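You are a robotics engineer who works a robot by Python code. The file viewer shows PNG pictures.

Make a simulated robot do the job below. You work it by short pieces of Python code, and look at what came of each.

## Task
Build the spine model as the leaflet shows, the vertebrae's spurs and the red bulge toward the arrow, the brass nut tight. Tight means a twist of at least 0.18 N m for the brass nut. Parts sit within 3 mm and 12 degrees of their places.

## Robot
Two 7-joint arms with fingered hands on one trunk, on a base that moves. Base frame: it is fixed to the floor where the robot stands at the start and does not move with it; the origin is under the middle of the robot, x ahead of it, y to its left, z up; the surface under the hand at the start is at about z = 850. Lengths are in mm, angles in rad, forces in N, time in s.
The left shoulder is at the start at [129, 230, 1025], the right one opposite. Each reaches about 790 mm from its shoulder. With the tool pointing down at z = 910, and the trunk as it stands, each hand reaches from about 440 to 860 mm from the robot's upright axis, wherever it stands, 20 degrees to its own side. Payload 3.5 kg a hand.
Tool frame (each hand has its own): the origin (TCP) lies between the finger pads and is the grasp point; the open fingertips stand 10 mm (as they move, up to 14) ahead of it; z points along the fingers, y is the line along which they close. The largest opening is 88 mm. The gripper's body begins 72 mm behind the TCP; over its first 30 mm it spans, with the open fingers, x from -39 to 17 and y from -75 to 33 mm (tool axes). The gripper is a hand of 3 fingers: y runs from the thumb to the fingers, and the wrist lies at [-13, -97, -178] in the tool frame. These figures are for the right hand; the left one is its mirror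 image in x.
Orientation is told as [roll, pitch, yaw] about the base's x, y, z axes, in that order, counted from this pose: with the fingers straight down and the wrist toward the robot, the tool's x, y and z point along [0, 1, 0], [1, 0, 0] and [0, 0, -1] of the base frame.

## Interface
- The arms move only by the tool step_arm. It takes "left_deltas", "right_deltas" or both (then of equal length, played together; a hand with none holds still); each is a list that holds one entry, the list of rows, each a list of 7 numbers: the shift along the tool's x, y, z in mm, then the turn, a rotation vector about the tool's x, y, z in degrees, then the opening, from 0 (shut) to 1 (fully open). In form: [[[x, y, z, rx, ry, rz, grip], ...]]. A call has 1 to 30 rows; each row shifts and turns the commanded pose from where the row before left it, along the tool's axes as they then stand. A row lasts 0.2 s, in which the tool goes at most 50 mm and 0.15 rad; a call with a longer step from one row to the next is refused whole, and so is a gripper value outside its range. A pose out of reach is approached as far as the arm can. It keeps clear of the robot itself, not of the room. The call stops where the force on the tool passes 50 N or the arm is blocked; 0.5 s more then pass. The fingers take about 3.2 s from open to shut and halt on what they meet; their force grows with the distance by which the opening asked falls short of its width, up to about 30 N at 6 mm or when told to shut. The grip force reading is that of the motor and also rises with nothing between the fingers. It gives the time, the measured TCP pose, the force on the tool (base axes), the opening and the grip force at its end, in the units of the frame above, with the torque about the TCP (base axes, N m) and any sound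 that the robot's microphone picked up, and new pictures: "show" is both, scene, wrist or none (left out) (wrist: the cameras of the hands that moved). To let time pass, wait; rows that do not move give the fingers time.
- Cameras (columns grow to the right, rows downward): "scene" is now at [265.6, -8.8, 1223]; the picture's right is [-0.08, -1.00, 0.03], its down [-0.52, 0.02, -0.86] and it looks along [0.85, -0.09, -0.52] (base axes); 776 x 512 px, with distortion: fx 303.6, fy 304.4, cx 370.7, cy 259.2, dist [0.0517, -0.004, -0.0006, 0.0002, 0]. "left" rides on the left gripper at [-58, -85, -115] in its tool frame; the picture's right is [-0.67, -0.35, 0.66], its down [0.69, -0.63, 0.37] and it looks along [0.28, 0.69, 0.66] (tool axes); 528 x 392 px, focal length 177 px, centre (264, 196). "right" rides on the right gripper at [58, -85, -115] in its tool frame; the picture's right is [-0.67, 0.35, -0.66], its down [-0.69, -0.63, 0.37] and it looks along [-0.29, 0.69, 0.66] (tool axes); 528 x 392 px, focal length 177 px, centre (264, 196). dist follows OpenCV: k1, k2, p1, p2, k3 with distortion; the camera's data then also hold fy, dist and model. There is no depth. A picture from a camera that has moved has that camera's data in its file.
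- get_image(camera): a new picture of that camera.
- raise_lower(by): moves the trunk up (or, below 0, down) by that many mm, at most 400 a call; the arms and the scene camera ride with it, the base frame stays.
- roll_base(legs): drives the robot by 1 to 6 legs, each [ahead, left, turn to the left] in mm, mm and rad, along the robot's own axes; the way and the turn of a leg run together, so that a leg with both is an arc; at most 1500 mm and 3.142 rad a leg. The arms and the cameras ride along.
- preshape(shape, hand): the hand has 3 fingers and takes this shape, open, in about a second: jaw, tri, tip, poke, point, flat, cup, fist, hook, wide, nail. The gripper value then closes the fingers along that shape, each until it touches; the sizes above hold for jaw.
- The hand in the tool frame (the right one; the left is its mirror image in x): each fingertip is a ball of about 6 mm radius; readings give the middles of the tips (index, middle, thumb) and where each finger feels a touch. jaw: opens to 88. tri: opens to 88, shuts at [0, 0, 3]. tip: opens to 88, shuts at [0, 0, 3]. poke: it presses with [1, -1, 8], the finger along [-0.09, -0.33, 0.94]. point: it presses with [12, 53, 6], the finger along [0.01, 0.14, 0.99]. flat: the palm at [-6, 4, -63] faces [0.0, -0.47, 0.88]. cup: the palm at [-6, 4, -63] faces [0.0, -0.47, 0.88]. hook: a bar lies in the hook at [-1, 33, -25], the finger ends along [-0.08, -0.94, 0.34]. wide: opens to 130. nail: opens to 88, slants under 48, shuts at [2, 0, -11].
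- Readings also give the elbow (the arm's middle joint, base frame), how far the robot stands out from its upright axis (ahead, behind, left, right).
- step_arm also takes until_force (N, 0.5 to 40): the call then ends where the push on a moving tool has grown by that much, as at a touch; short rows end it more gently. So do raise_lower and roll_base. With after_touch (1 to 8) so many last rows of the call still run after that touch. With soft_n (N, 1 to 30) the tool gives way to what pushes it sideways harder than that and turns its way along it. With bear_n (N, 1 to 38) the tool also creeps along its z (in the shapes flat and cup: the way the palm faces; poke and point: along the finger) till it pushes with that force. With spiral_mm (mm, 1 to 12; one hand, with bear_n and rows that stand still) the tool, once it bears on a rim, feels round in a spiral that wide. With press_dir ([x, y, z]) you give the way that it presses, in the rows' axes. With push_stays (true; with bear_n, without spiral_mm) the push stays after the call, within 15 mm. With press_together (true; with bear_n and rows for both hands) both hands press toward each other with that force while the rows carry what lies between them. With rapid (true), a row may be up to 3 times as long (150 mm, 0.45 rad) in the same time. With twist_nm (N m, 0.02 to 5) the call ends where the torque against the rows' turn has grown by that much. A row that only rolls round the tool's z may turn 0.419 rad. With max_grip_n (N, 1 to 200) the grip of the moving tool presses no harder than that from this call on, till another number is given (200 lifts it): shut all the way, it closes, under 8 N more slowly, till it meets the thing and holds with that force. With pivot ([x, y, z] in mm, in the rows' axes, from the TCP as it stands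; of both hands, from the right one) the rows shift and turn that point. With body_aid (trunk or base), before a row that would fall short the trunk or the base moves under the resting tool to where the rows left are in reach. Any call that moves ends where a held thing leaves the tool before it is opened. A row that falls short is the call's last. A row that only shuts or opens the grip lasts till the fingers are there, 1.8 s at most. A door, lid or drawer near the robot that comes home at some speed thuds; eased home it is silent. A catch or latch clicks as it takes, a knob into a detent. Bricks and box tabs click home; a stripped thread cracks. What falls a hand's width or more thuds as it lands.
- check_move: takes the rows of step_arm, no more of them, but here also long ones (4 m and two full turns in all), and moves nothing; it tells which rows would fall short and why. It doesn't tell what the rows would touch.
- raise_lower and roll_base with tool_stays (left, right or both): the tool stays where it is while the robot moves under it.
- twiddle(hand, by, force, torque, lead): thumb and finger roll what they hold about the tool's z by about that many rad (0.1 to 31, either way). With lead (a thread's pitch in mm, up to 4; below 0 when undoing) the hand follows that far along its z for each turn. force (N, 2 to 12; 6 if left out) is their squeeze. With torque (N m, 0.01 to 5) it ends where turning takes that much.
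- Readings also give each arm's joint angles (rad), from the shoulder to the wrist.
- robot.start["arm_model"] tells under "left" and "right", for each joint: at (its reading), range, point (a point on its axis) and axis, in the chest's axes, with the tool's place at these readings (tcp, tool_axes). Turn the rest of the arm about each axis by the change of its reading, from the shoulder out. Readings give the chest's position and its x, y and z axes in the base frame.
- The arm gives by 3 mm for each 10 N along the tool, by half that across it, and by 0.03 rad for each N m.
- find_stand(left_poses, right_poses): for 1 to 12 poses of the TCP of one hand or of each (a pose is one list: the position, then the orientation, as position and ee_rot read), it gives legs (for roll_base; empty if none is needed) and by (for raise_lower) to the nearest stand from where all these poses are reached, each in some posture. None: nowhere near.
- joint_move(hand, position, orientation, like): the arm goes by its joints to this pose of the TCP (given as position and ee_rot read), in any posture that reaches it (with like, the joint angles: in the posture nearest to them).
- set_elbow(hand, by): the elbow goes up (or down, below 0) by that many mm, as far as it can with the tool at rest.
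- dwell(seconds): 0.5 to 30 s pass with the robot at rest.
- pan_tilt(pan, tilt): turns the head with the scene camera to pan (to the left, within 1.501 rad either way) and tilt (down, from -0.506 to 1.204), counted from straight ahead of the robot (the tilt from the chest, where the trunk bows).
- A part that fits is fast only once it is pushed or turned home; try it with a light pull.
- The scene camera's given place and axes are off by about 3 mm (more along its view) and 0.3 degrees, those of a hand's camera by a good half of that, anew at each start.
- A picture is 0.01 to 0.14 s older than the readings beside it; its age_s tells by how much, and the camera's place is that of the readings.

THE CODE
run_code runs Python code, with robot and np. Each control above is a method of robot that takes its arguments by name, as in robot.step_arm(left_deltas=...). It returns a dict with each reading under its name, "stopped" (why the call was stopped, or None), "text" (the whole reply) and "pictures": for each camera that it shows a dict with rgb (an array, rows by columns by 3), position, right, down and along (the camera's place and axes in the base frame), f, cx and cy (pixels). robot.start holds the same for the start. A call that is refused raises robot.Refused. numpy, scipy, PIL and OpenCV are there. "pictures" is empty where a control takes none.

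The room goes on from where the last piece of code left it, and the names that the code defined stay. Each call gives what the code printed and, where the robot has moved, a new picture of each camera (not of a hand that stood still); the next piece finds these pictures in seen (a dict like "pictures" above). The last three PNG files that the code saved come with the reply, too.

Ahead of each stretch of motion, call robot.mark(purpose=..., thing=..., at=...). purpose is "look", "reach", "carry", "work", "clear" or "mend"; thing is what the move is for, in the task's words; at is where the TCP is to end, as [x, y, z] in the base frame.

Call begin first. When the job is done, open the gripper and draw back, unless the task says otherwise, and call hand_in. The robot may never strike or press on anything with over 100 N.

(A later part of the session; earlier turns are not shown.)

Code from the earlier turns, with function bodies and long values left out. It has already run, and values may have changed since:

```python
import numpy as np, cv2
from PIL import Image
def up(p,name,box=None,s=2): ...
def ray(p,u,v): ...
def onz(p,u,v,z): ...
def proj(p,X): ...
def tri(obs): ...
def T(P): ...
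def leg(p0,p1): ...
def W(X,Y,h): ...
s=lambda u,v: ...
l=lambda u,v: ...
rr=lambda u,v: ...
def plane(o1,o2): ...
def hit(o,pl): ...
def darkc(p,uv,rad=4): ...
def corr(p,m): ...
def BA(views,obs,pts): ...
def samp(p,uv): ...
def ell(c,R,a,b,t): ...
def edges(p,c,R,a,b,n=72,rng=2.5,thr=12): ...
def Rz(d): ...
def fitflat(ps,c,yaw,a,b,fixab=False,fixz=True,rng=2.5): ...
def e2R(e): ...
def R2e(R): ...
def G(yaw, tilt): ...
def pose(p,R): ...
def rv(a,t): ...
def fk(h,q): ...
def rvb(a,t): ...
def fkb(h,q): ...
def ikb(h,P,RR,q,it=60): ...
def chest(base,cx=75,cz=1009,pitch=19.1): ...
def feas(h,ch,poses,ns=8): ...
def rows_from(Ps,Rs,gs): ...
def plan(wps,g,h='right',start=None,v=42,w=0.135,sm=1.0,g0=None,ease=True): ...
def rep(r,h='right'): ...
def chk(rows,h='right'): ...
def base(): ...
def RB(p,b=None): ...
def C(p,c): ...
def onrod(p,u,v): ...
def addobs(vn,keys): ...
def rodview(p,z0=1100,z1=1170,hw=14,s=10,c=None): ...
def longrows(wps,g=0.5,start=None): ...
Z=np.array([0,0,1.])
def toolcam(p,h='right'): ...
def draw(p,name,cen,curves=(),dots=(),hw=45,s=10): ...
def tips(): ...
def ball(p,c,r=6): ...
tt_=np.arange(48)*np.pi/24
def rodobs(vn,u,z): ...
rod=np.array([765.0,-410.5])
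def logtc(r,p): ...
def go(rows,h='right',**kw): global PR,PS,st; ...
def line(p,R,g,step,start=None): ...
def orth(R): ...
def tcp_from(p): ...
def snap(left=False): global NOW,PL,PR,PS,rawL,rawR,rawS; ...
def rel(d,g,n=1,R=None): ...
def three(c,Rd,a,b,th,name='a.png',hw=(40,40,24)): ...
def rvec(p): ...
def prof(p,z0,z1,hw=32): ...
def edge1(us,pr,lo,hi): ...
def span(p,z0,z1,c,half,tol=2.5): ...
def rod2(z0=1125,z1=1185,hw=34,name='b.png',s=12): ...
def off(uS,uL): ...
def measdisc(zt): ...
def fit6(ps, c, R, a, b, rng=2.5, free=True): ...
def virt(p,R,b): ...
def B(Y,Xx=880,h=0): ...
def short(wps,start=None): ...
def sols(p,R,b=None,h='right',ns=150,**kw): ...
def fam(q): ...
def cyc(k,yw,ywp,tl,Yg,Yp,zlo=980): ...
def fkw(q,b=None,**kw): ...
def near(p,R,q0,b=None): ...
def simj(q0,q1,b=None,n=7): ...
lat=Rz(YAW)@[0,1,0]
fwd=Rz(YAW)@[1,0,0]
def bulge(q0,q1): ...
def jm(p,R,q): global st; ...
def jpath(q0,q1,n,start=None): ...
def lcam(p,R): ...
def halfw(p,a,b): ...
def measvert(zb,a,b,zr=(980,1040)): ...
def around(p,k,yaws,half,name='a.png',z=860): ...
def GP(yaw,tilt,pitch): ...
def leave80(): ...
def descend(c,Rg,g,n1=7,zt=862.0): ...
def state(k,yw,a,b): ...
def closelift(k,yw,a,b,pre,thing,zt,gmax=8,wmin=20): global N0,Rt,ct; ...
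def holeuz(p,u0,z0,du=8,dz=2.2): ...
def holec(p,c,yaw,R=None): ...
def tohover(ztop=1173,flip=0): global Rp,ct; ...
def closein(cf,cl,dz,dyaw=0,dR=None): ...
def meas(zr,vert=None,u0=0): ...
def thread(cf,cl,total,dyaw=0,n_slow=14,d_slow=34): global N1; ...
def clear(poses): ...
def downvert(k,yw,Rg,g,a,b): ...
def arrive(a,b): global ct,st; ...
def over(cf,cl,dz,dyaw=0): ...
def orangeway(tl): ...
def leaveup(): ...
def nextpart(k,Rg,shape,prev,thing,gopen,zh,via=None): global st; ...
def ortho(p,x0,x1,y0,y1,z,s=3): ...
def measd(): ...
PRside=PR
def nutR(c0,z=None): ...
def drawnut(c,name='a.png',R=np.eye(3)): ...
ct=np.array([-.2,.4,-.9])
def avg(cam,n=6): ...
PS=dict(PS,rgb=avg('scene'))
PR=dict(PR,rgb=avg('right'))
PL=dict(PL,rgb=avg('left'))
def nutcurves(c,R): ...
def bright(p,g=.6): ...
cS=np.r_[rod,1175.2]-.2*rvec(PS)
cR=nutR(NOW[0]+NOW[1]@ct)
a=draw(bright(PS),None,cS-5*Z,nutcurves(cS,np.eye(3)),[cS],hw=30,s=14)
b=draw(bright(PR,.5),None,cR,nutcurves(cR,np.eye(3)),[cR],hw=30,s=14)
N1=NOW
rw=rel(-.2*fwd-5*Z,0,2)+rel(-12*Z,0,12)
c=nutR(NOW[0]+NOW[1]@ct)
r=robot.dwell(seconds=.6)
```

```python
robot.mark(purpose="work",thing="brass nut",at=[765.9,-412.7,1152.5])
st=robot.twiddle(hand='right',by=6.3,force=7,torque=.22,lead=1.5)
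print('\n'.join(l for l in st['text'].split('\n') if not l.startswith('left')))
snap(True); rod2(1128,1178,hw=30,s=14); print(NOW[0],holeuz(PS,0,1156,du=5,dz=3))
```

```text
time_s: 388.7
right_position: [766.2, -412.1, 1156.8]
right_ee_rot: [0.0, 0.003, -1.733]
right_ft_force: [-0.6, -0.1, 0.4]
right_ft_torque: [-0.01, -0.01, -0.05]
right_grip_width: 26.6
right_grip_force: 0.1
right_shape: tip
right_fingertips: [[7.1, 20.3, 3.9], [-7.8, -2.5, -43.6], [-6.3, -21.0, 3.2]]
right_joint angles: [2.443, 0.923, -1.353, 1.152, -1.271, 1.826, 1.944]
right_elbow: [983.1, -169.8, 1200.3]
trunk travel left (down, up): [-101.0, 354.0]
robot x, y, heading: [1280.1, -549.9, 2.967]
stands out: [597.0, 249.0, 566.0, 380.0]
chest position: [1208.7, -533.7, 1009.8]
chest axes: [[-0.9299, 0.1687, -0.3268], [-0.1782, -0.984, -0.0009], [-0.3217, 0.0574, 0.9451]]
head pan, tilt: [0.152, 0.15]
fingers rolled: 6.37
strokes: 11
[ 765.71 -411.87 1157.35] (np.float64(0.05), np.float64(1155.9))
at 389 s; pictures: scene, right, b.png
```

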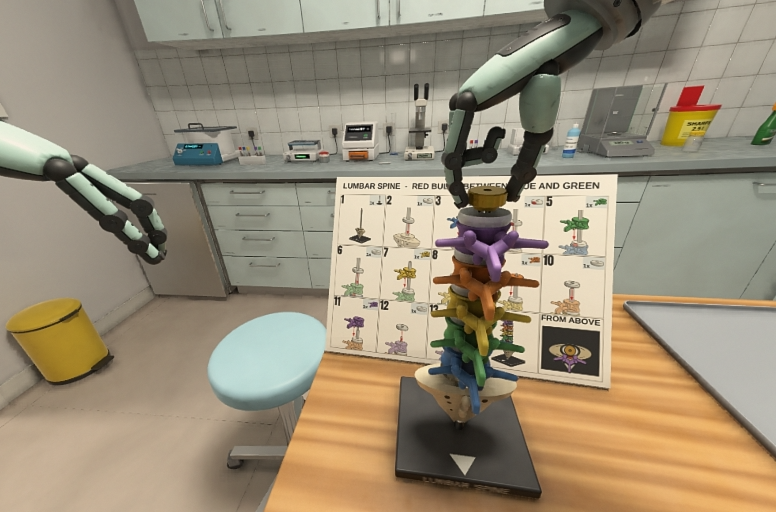

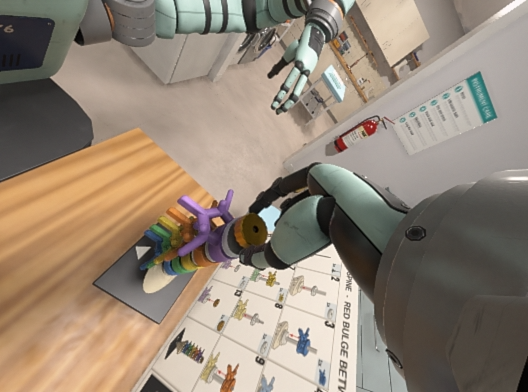

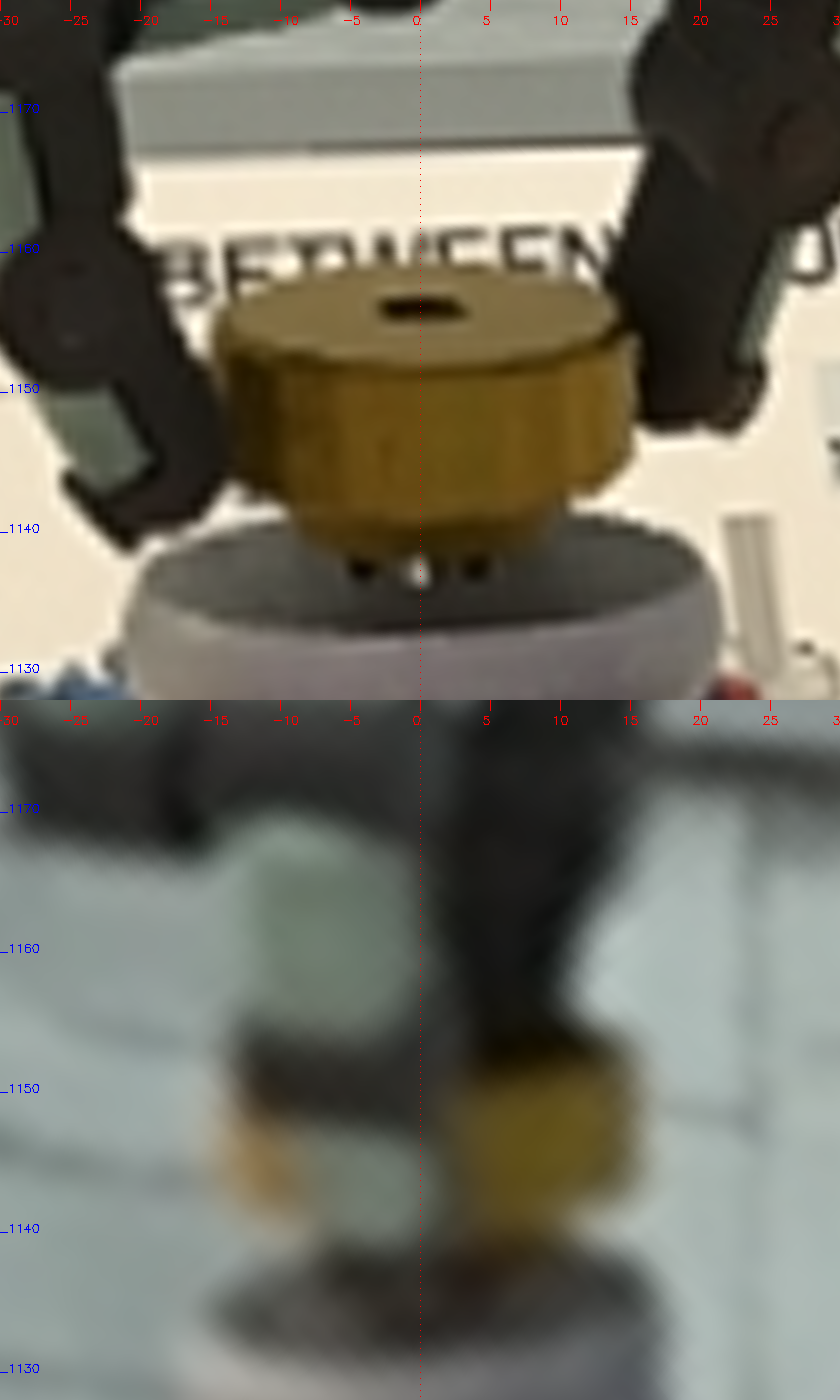

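```python
PS0=PS
st=robot.twiddle(hand='right',by=17,force=8,torque=.12,lead=1.5)
print('\n'.join(l for l in st['text'].split('\n') if not l.startswith(('left','trunk','robot','stands','chest','head'))),st['stopped'])
snap(True); rod2(1122,1172,hw=30,s=14); print(NOW[0],holeuz(PS,0,1153,du=5,dz=3))
```

```text
time_s: 458.4
right_position: [766.2, -411.7, 1151.4]
right_ee_rot: [0.002, 0.003, -1.924]
right_ft_force: [0.2, -1.2, 0.4]
right_mean force: [0.44, -0.35, -0.43]
right_ft_torque: [-0.01, -0.01, 0.0]
right_grip_width: 31.9
right_grip_force: 0.1
right_shape: tip
right_fingertips: [[1.5, 21.7, 3.0], [-7.6, -3.0, -41.9], [-0.4, -23.3, 2.0]]
right_joint angles: [2.443, 0.974, -1.344, 1.267, -1.307, 1.7, 2.222]
right_elbow: [991.8, -156.3, 1198.3]
fingers rolled: 17.0
strokes: 27 None
[ 766.9  -412.91 1152.72] (np.float64(2.48), np.float64(1153.0))
at 458 s; pictures: scene, right, b.png
```

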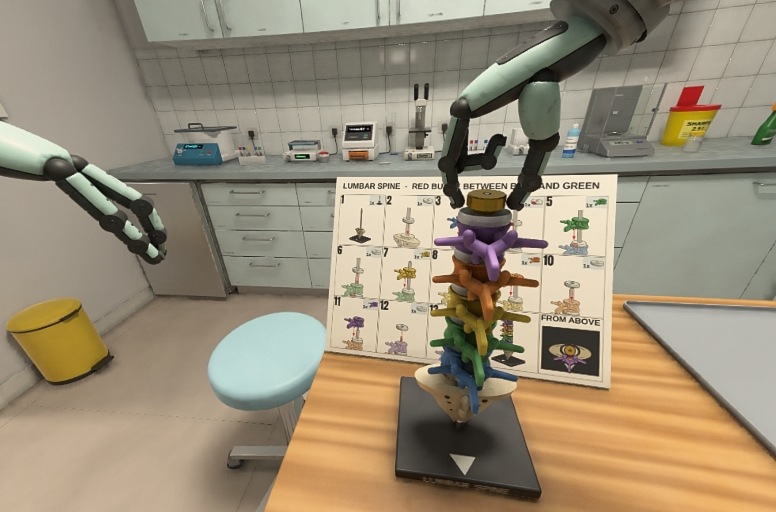

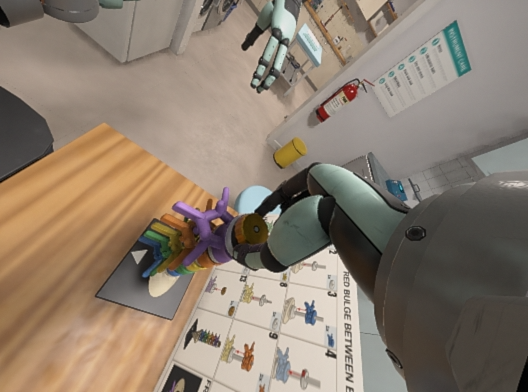

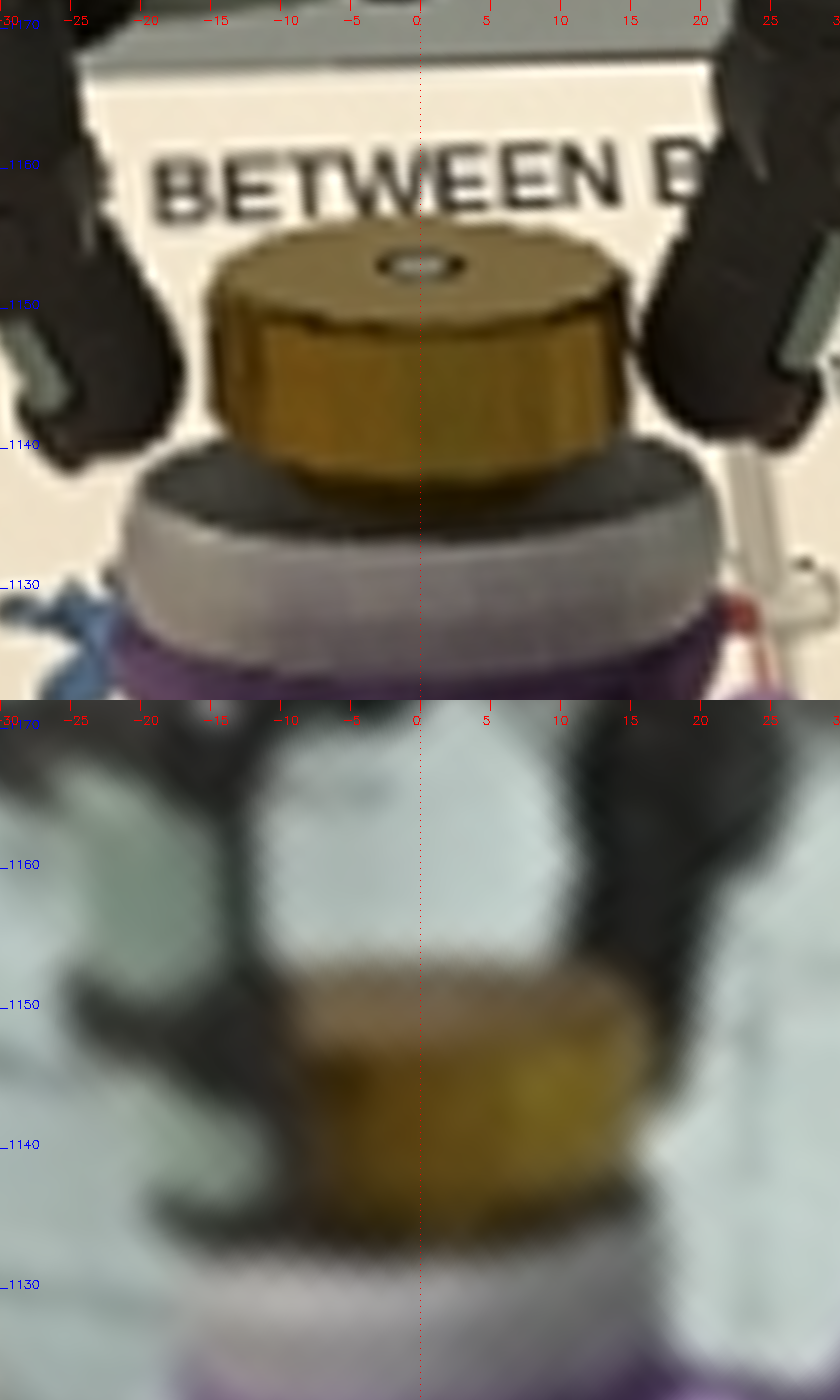

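```python
def ft(n=12):
    rs=[robot.get_image(camera='scene') for _ in range(n)]
    if 'right_ft_torque' not in rs[0]: return None
    return np.mean([r['right_ft_force'] for r in rs],0),np.mean([r['right_ft_torque'] for r in rs],0).round(3).tolist()
print('free',ft())
go([[0,0,0,0,0,0,0.]]*3,max_grip_n=22,show='none'); f0=ft(); print('gripped',f0)
if st['right_grip_force']>10 and np.linalg.norm(st['right_ft_force'][:2])<4:
    go([[0,0,.006,0,0,1.5,0.]]*30,twist_nm=.2); print(st['text'].split('\n')[-2:],'after',ft(),st['right_joint angles'])
snap(True); rod2(1122,1172,hw=30,s=14)
```

```text
free None
time_s: 459.7 | right_position: [765.1, -411.7, 1153.0] | right_ee_rot: [0.002, 0.003, -1.925] | right_ft_force: [-1.5, -0.7, 0.3] | right_mean force: [-0.49, 0.02, 0.12] | right_ft_torque: [-0.01, 0.04, -0.1] | right_grip_width: 20.7 | right_grip_force: 21.9 | right_fingertips: [[0.8, 16.6, 2.0], [-7.4, -2.8, -44.5], [0.4, -17.9, 1.9]] | right_touch: [[0.8, 13.3, 3.3], -, [-0.3, -14.8, 2.8]]
gripped None
time_s: 462.8 | right_position: [766.0, -412.5, 1152.0] | right_ee_rot: [0.0, 0.007, -2.122] | right_ft_force: [1.3, 0.3, 0.4] | right_ft_torque: [-0.05, -0.02, 0.21] | right_grip_width: 20.6 | right_grip_force: 22.1 | right_fingertips: [[-0.1, 15.8, 2.7], [-6.7, -2.1, -49.4], [-2.3, -18.3, 2.8]] | right_touch: [[-0.1, 13.8, 3.1], -, [-2.7, -14.6, 2.2]] | stopped in row 9 (right hand): the torque grew by the amount asked; the commanded pose is now the measured one
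['head pan, tilt: [0.152, 0.15]', 'stopped in row 9 (right hand): the torque grew by the amount asked; the commanded pose is now the measured one'] after None [2.473, 1.011, -1.365, 1.36, -1.372, 1.609, 2.489]
at 463 s; pictures: scene, right, b.png
```

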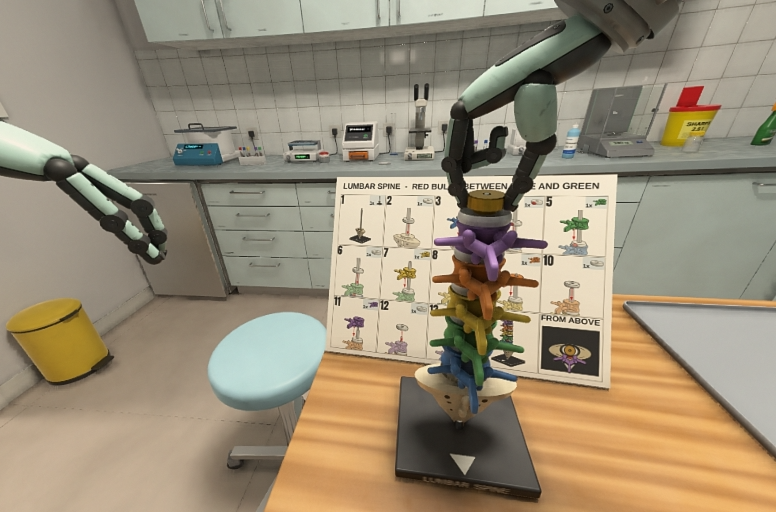

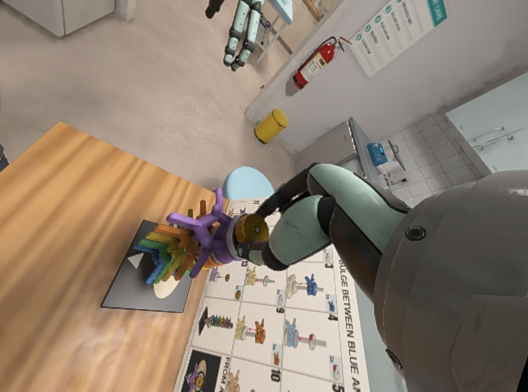

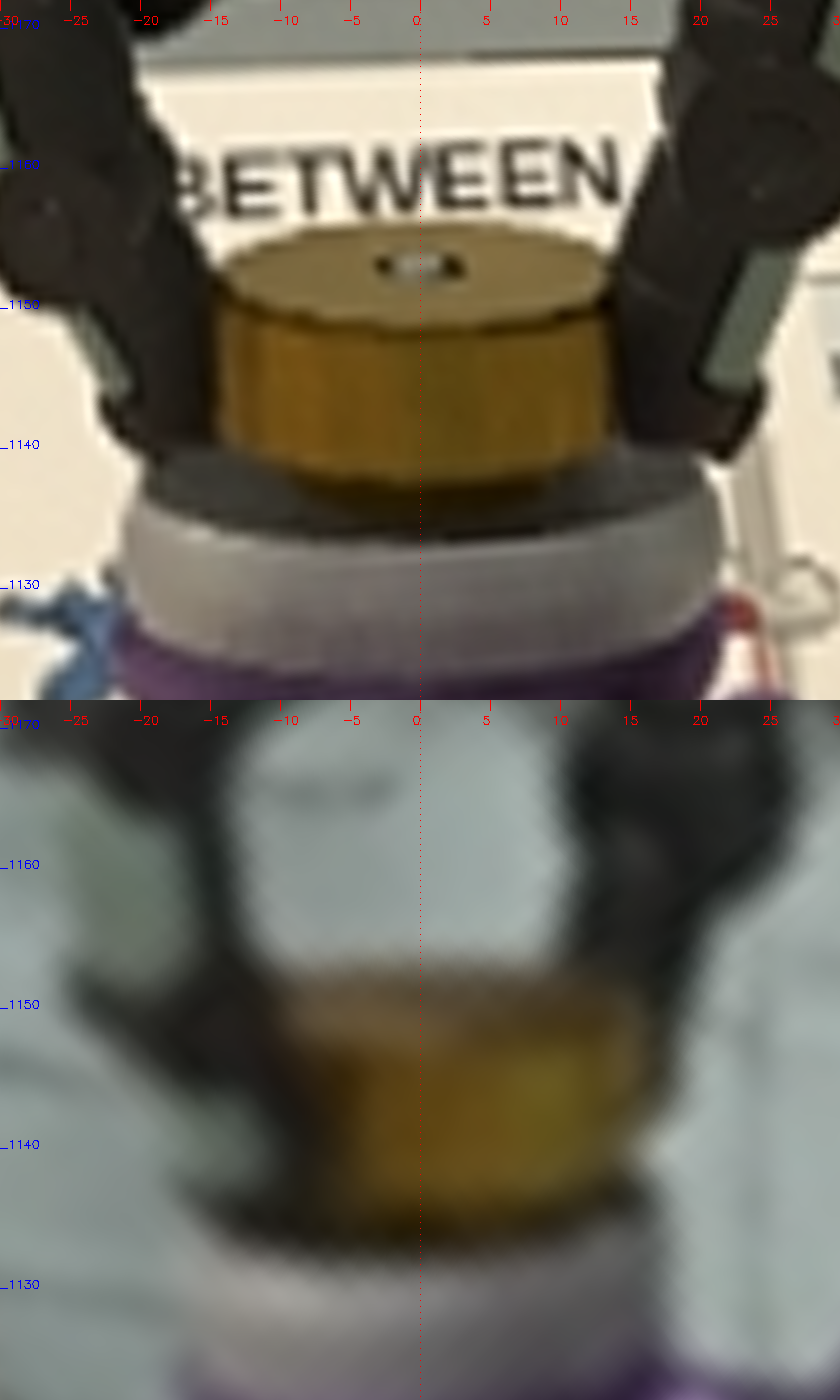

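```python
def tq(n=5):
    rs=[robot.dwell(seconds=.5) for _ in range(n)]
    T_=np.array([r['right_ft_torque'] for r in rs]); print(T_[:,2].tolist(),'mean',T_.mean(0).round(3).tolist(),'force',np.mean([r['right_mean force'] for r in rs],0),[l for r in rs for l in r['text'].split('\n') if 'sound' in l or 'hear' in l])
    return T_[:,2].mean()
tq()
snap(True)
a=PS0['rgb'][340:510,370:570]; b=PS['rgb'][340:510,370:570]
Image.fromarray(np.hstack([a,b])).resize((1600,680),Image.BICUBIC).save('a.png')
```

```text
[0.18, 0.25, 0.28, 0.25, 0.25] mean [-0.006, -0.018, 0.242] force [ 0.39 -0.22  0.68] []
at 465 s; pictures: scene, a.png
```

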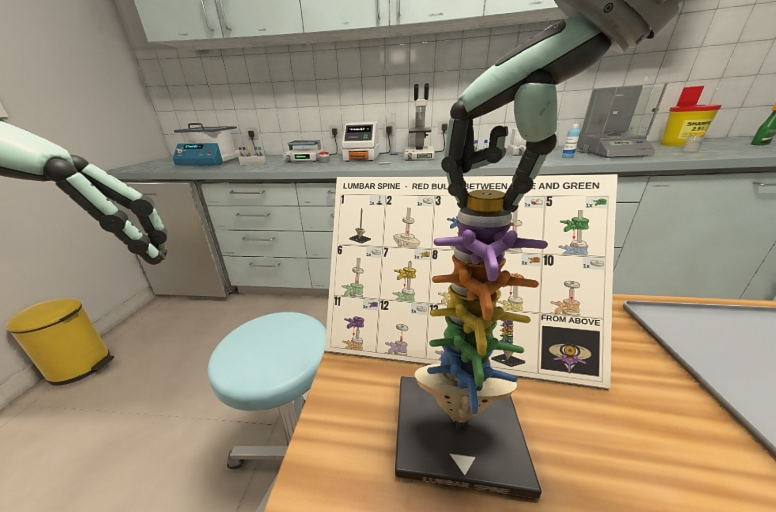

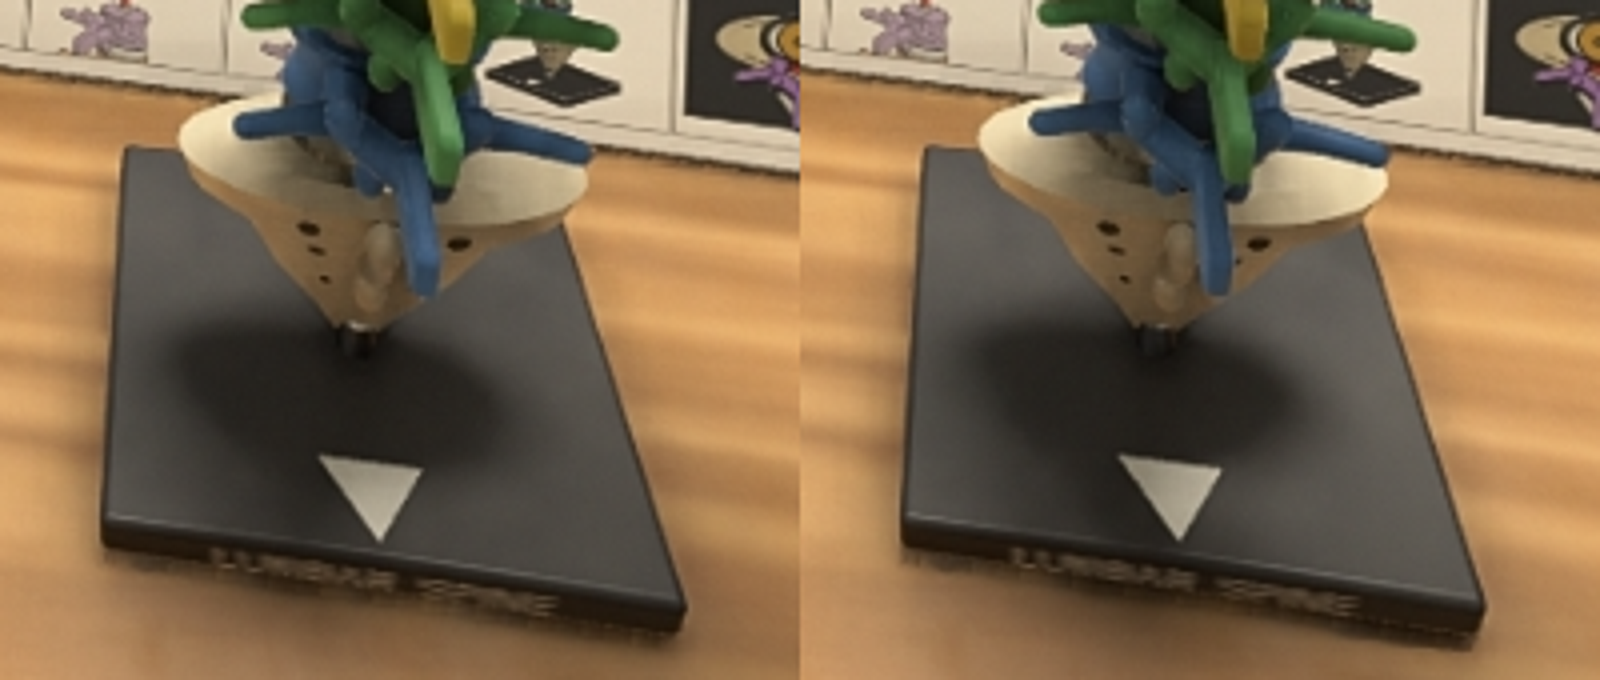

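```python
pe=np.r_[rod,1170]+lat*170+fwd*60
rw=plan([(np.r_[NOW[0][:2],1190],NOW[1]),(np.r_[NOW[0][:2],1192]+lat*80+fwd*25,NOW[1]),(pe,G(250,0))],.6,start=NOW,v=30,sm=.5)
t=robot.check_move(right_deltas=[rw])['text']; print(t.split('\n')[0],len(rw),clear(list(zip(plan.P,plan.R)))); assert 'short' not in t
D=(plan.P-np.r_[rod,0])@np.array([fwd,lat,Z]).T; print(D)
m=(np.hypot(D[:,0],D[:,1])>6)&(D[:,1]<75); assert (D[m,2]>1174).all()
robot.mark(purpose="clear",thing="brass nut",at=list(map(float,pe)))
go([[0,0,0,0,0,0,.6]],show='none'); assert st['right_grip_width']>45
go(rw); snap(True)
a=rodview(PS,900,1175,hw=65,s=4); b=rodview(PL,900,1175,hw=65,s=4); c_=rodview(PR,900,1175,hw=65,s=4); d_=rodview(PRside,900,1175,hw=65,s=4)
Image.fromarray(np.hstack([np.array(x) for x in (a,b,c_,d_)])).save('a.png')
```

```text
every row is in reach 9 [359. 213. 247. 341. 246. 189.]
[[   1.28   -1.94 1153.06]
 [   1.4    -1.56 1166.49]
 [   3.82    6.2  1186.2 ]
 [  10.9    28.84 1190.68]
 [  19.13   55.12 1191.34]
 [  27.66   81.21 1190.15]
 [  36.79  106.69 1185.12]
 [  46.07  132.02 1179.09]
 [  55.36  157.34 1173.03]
 [  60.    170.   1170.  ]]
time_s: 466.7 | right_position: [766.0, -412.1, 1152.3] | right_ee_rot: [-0.001, 0.01, -2.127] | right_ft_force: [0.5, 0.4, -0.8] | right_mean force: [-0.06, -0.12, 0.3] | right_ft_torque: [0.0, -0.01, 0.02] | right_grip_width: 53.3 | right_grip_force: 0.1 | right_fingertips: [[-0.3, 31.4, 3.3], [-7.3, -3.6, -40.4], [0.0, -33.1, 3.7]]
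time_s: 469.1 | right_position: [856.4, -253.6, 1167.6] | right_ee_rot: [0.002, -0.004, -1.928] | right_ft_force: [-1.3, 0.6, -0.1] | right_ft_torque: [-0.02, 0.03, 0.02] | right_grip_width: 53.5 | right_grip_force: 0.0 | right_fingertips: [[-0.3, 31.4, 3.3], [-7.3, -3.6, -40.4], [-0.1, -33.9, 2.8]]
at 469 s; pictures: scene, right
```

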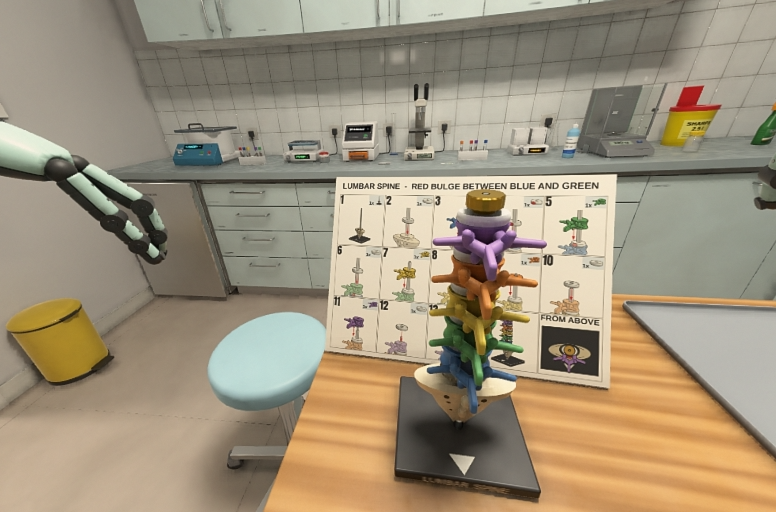

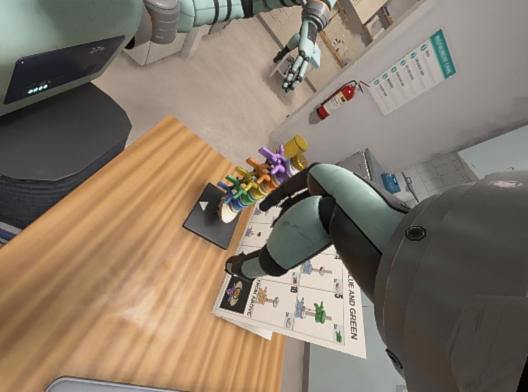

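```python
PS=dict(PS,rgb=avg('scene',4)); PL=dict(PL,rgb=avg('left',4)); PR=dict(PR,rgb=avg('right',4))
ims=[np.array(rodview(bright(p,.8),915,1170,hw=70,s=4)) for p in (PS,PL,PRside)]
Image.fromarray(np.hstack(ims)).resize((1512,918)).save('fin.png')
rod2(1122,1172,hw=30,s=10,name='fin2.png')
```

```text
at 469 s; pictures: fin.png, fin2.png
```

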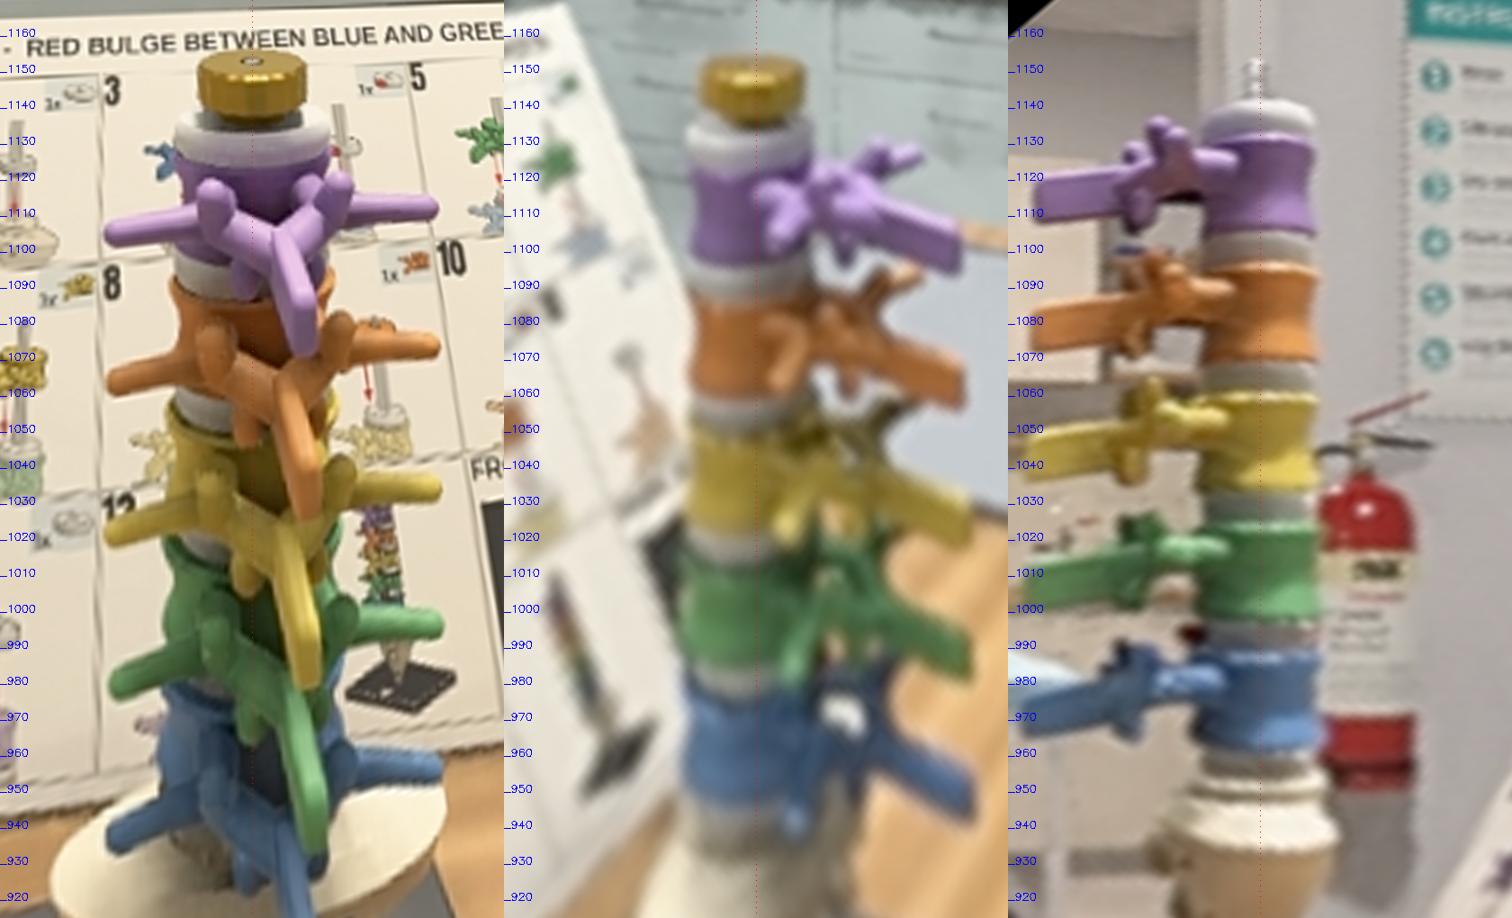

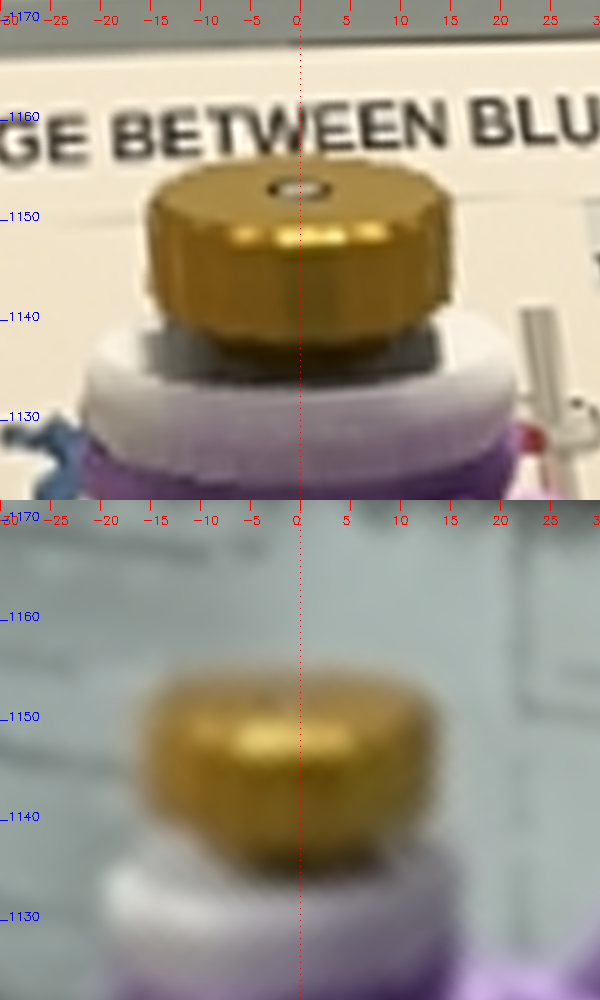

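Request:
hand_in()

```text
Handed in.
```

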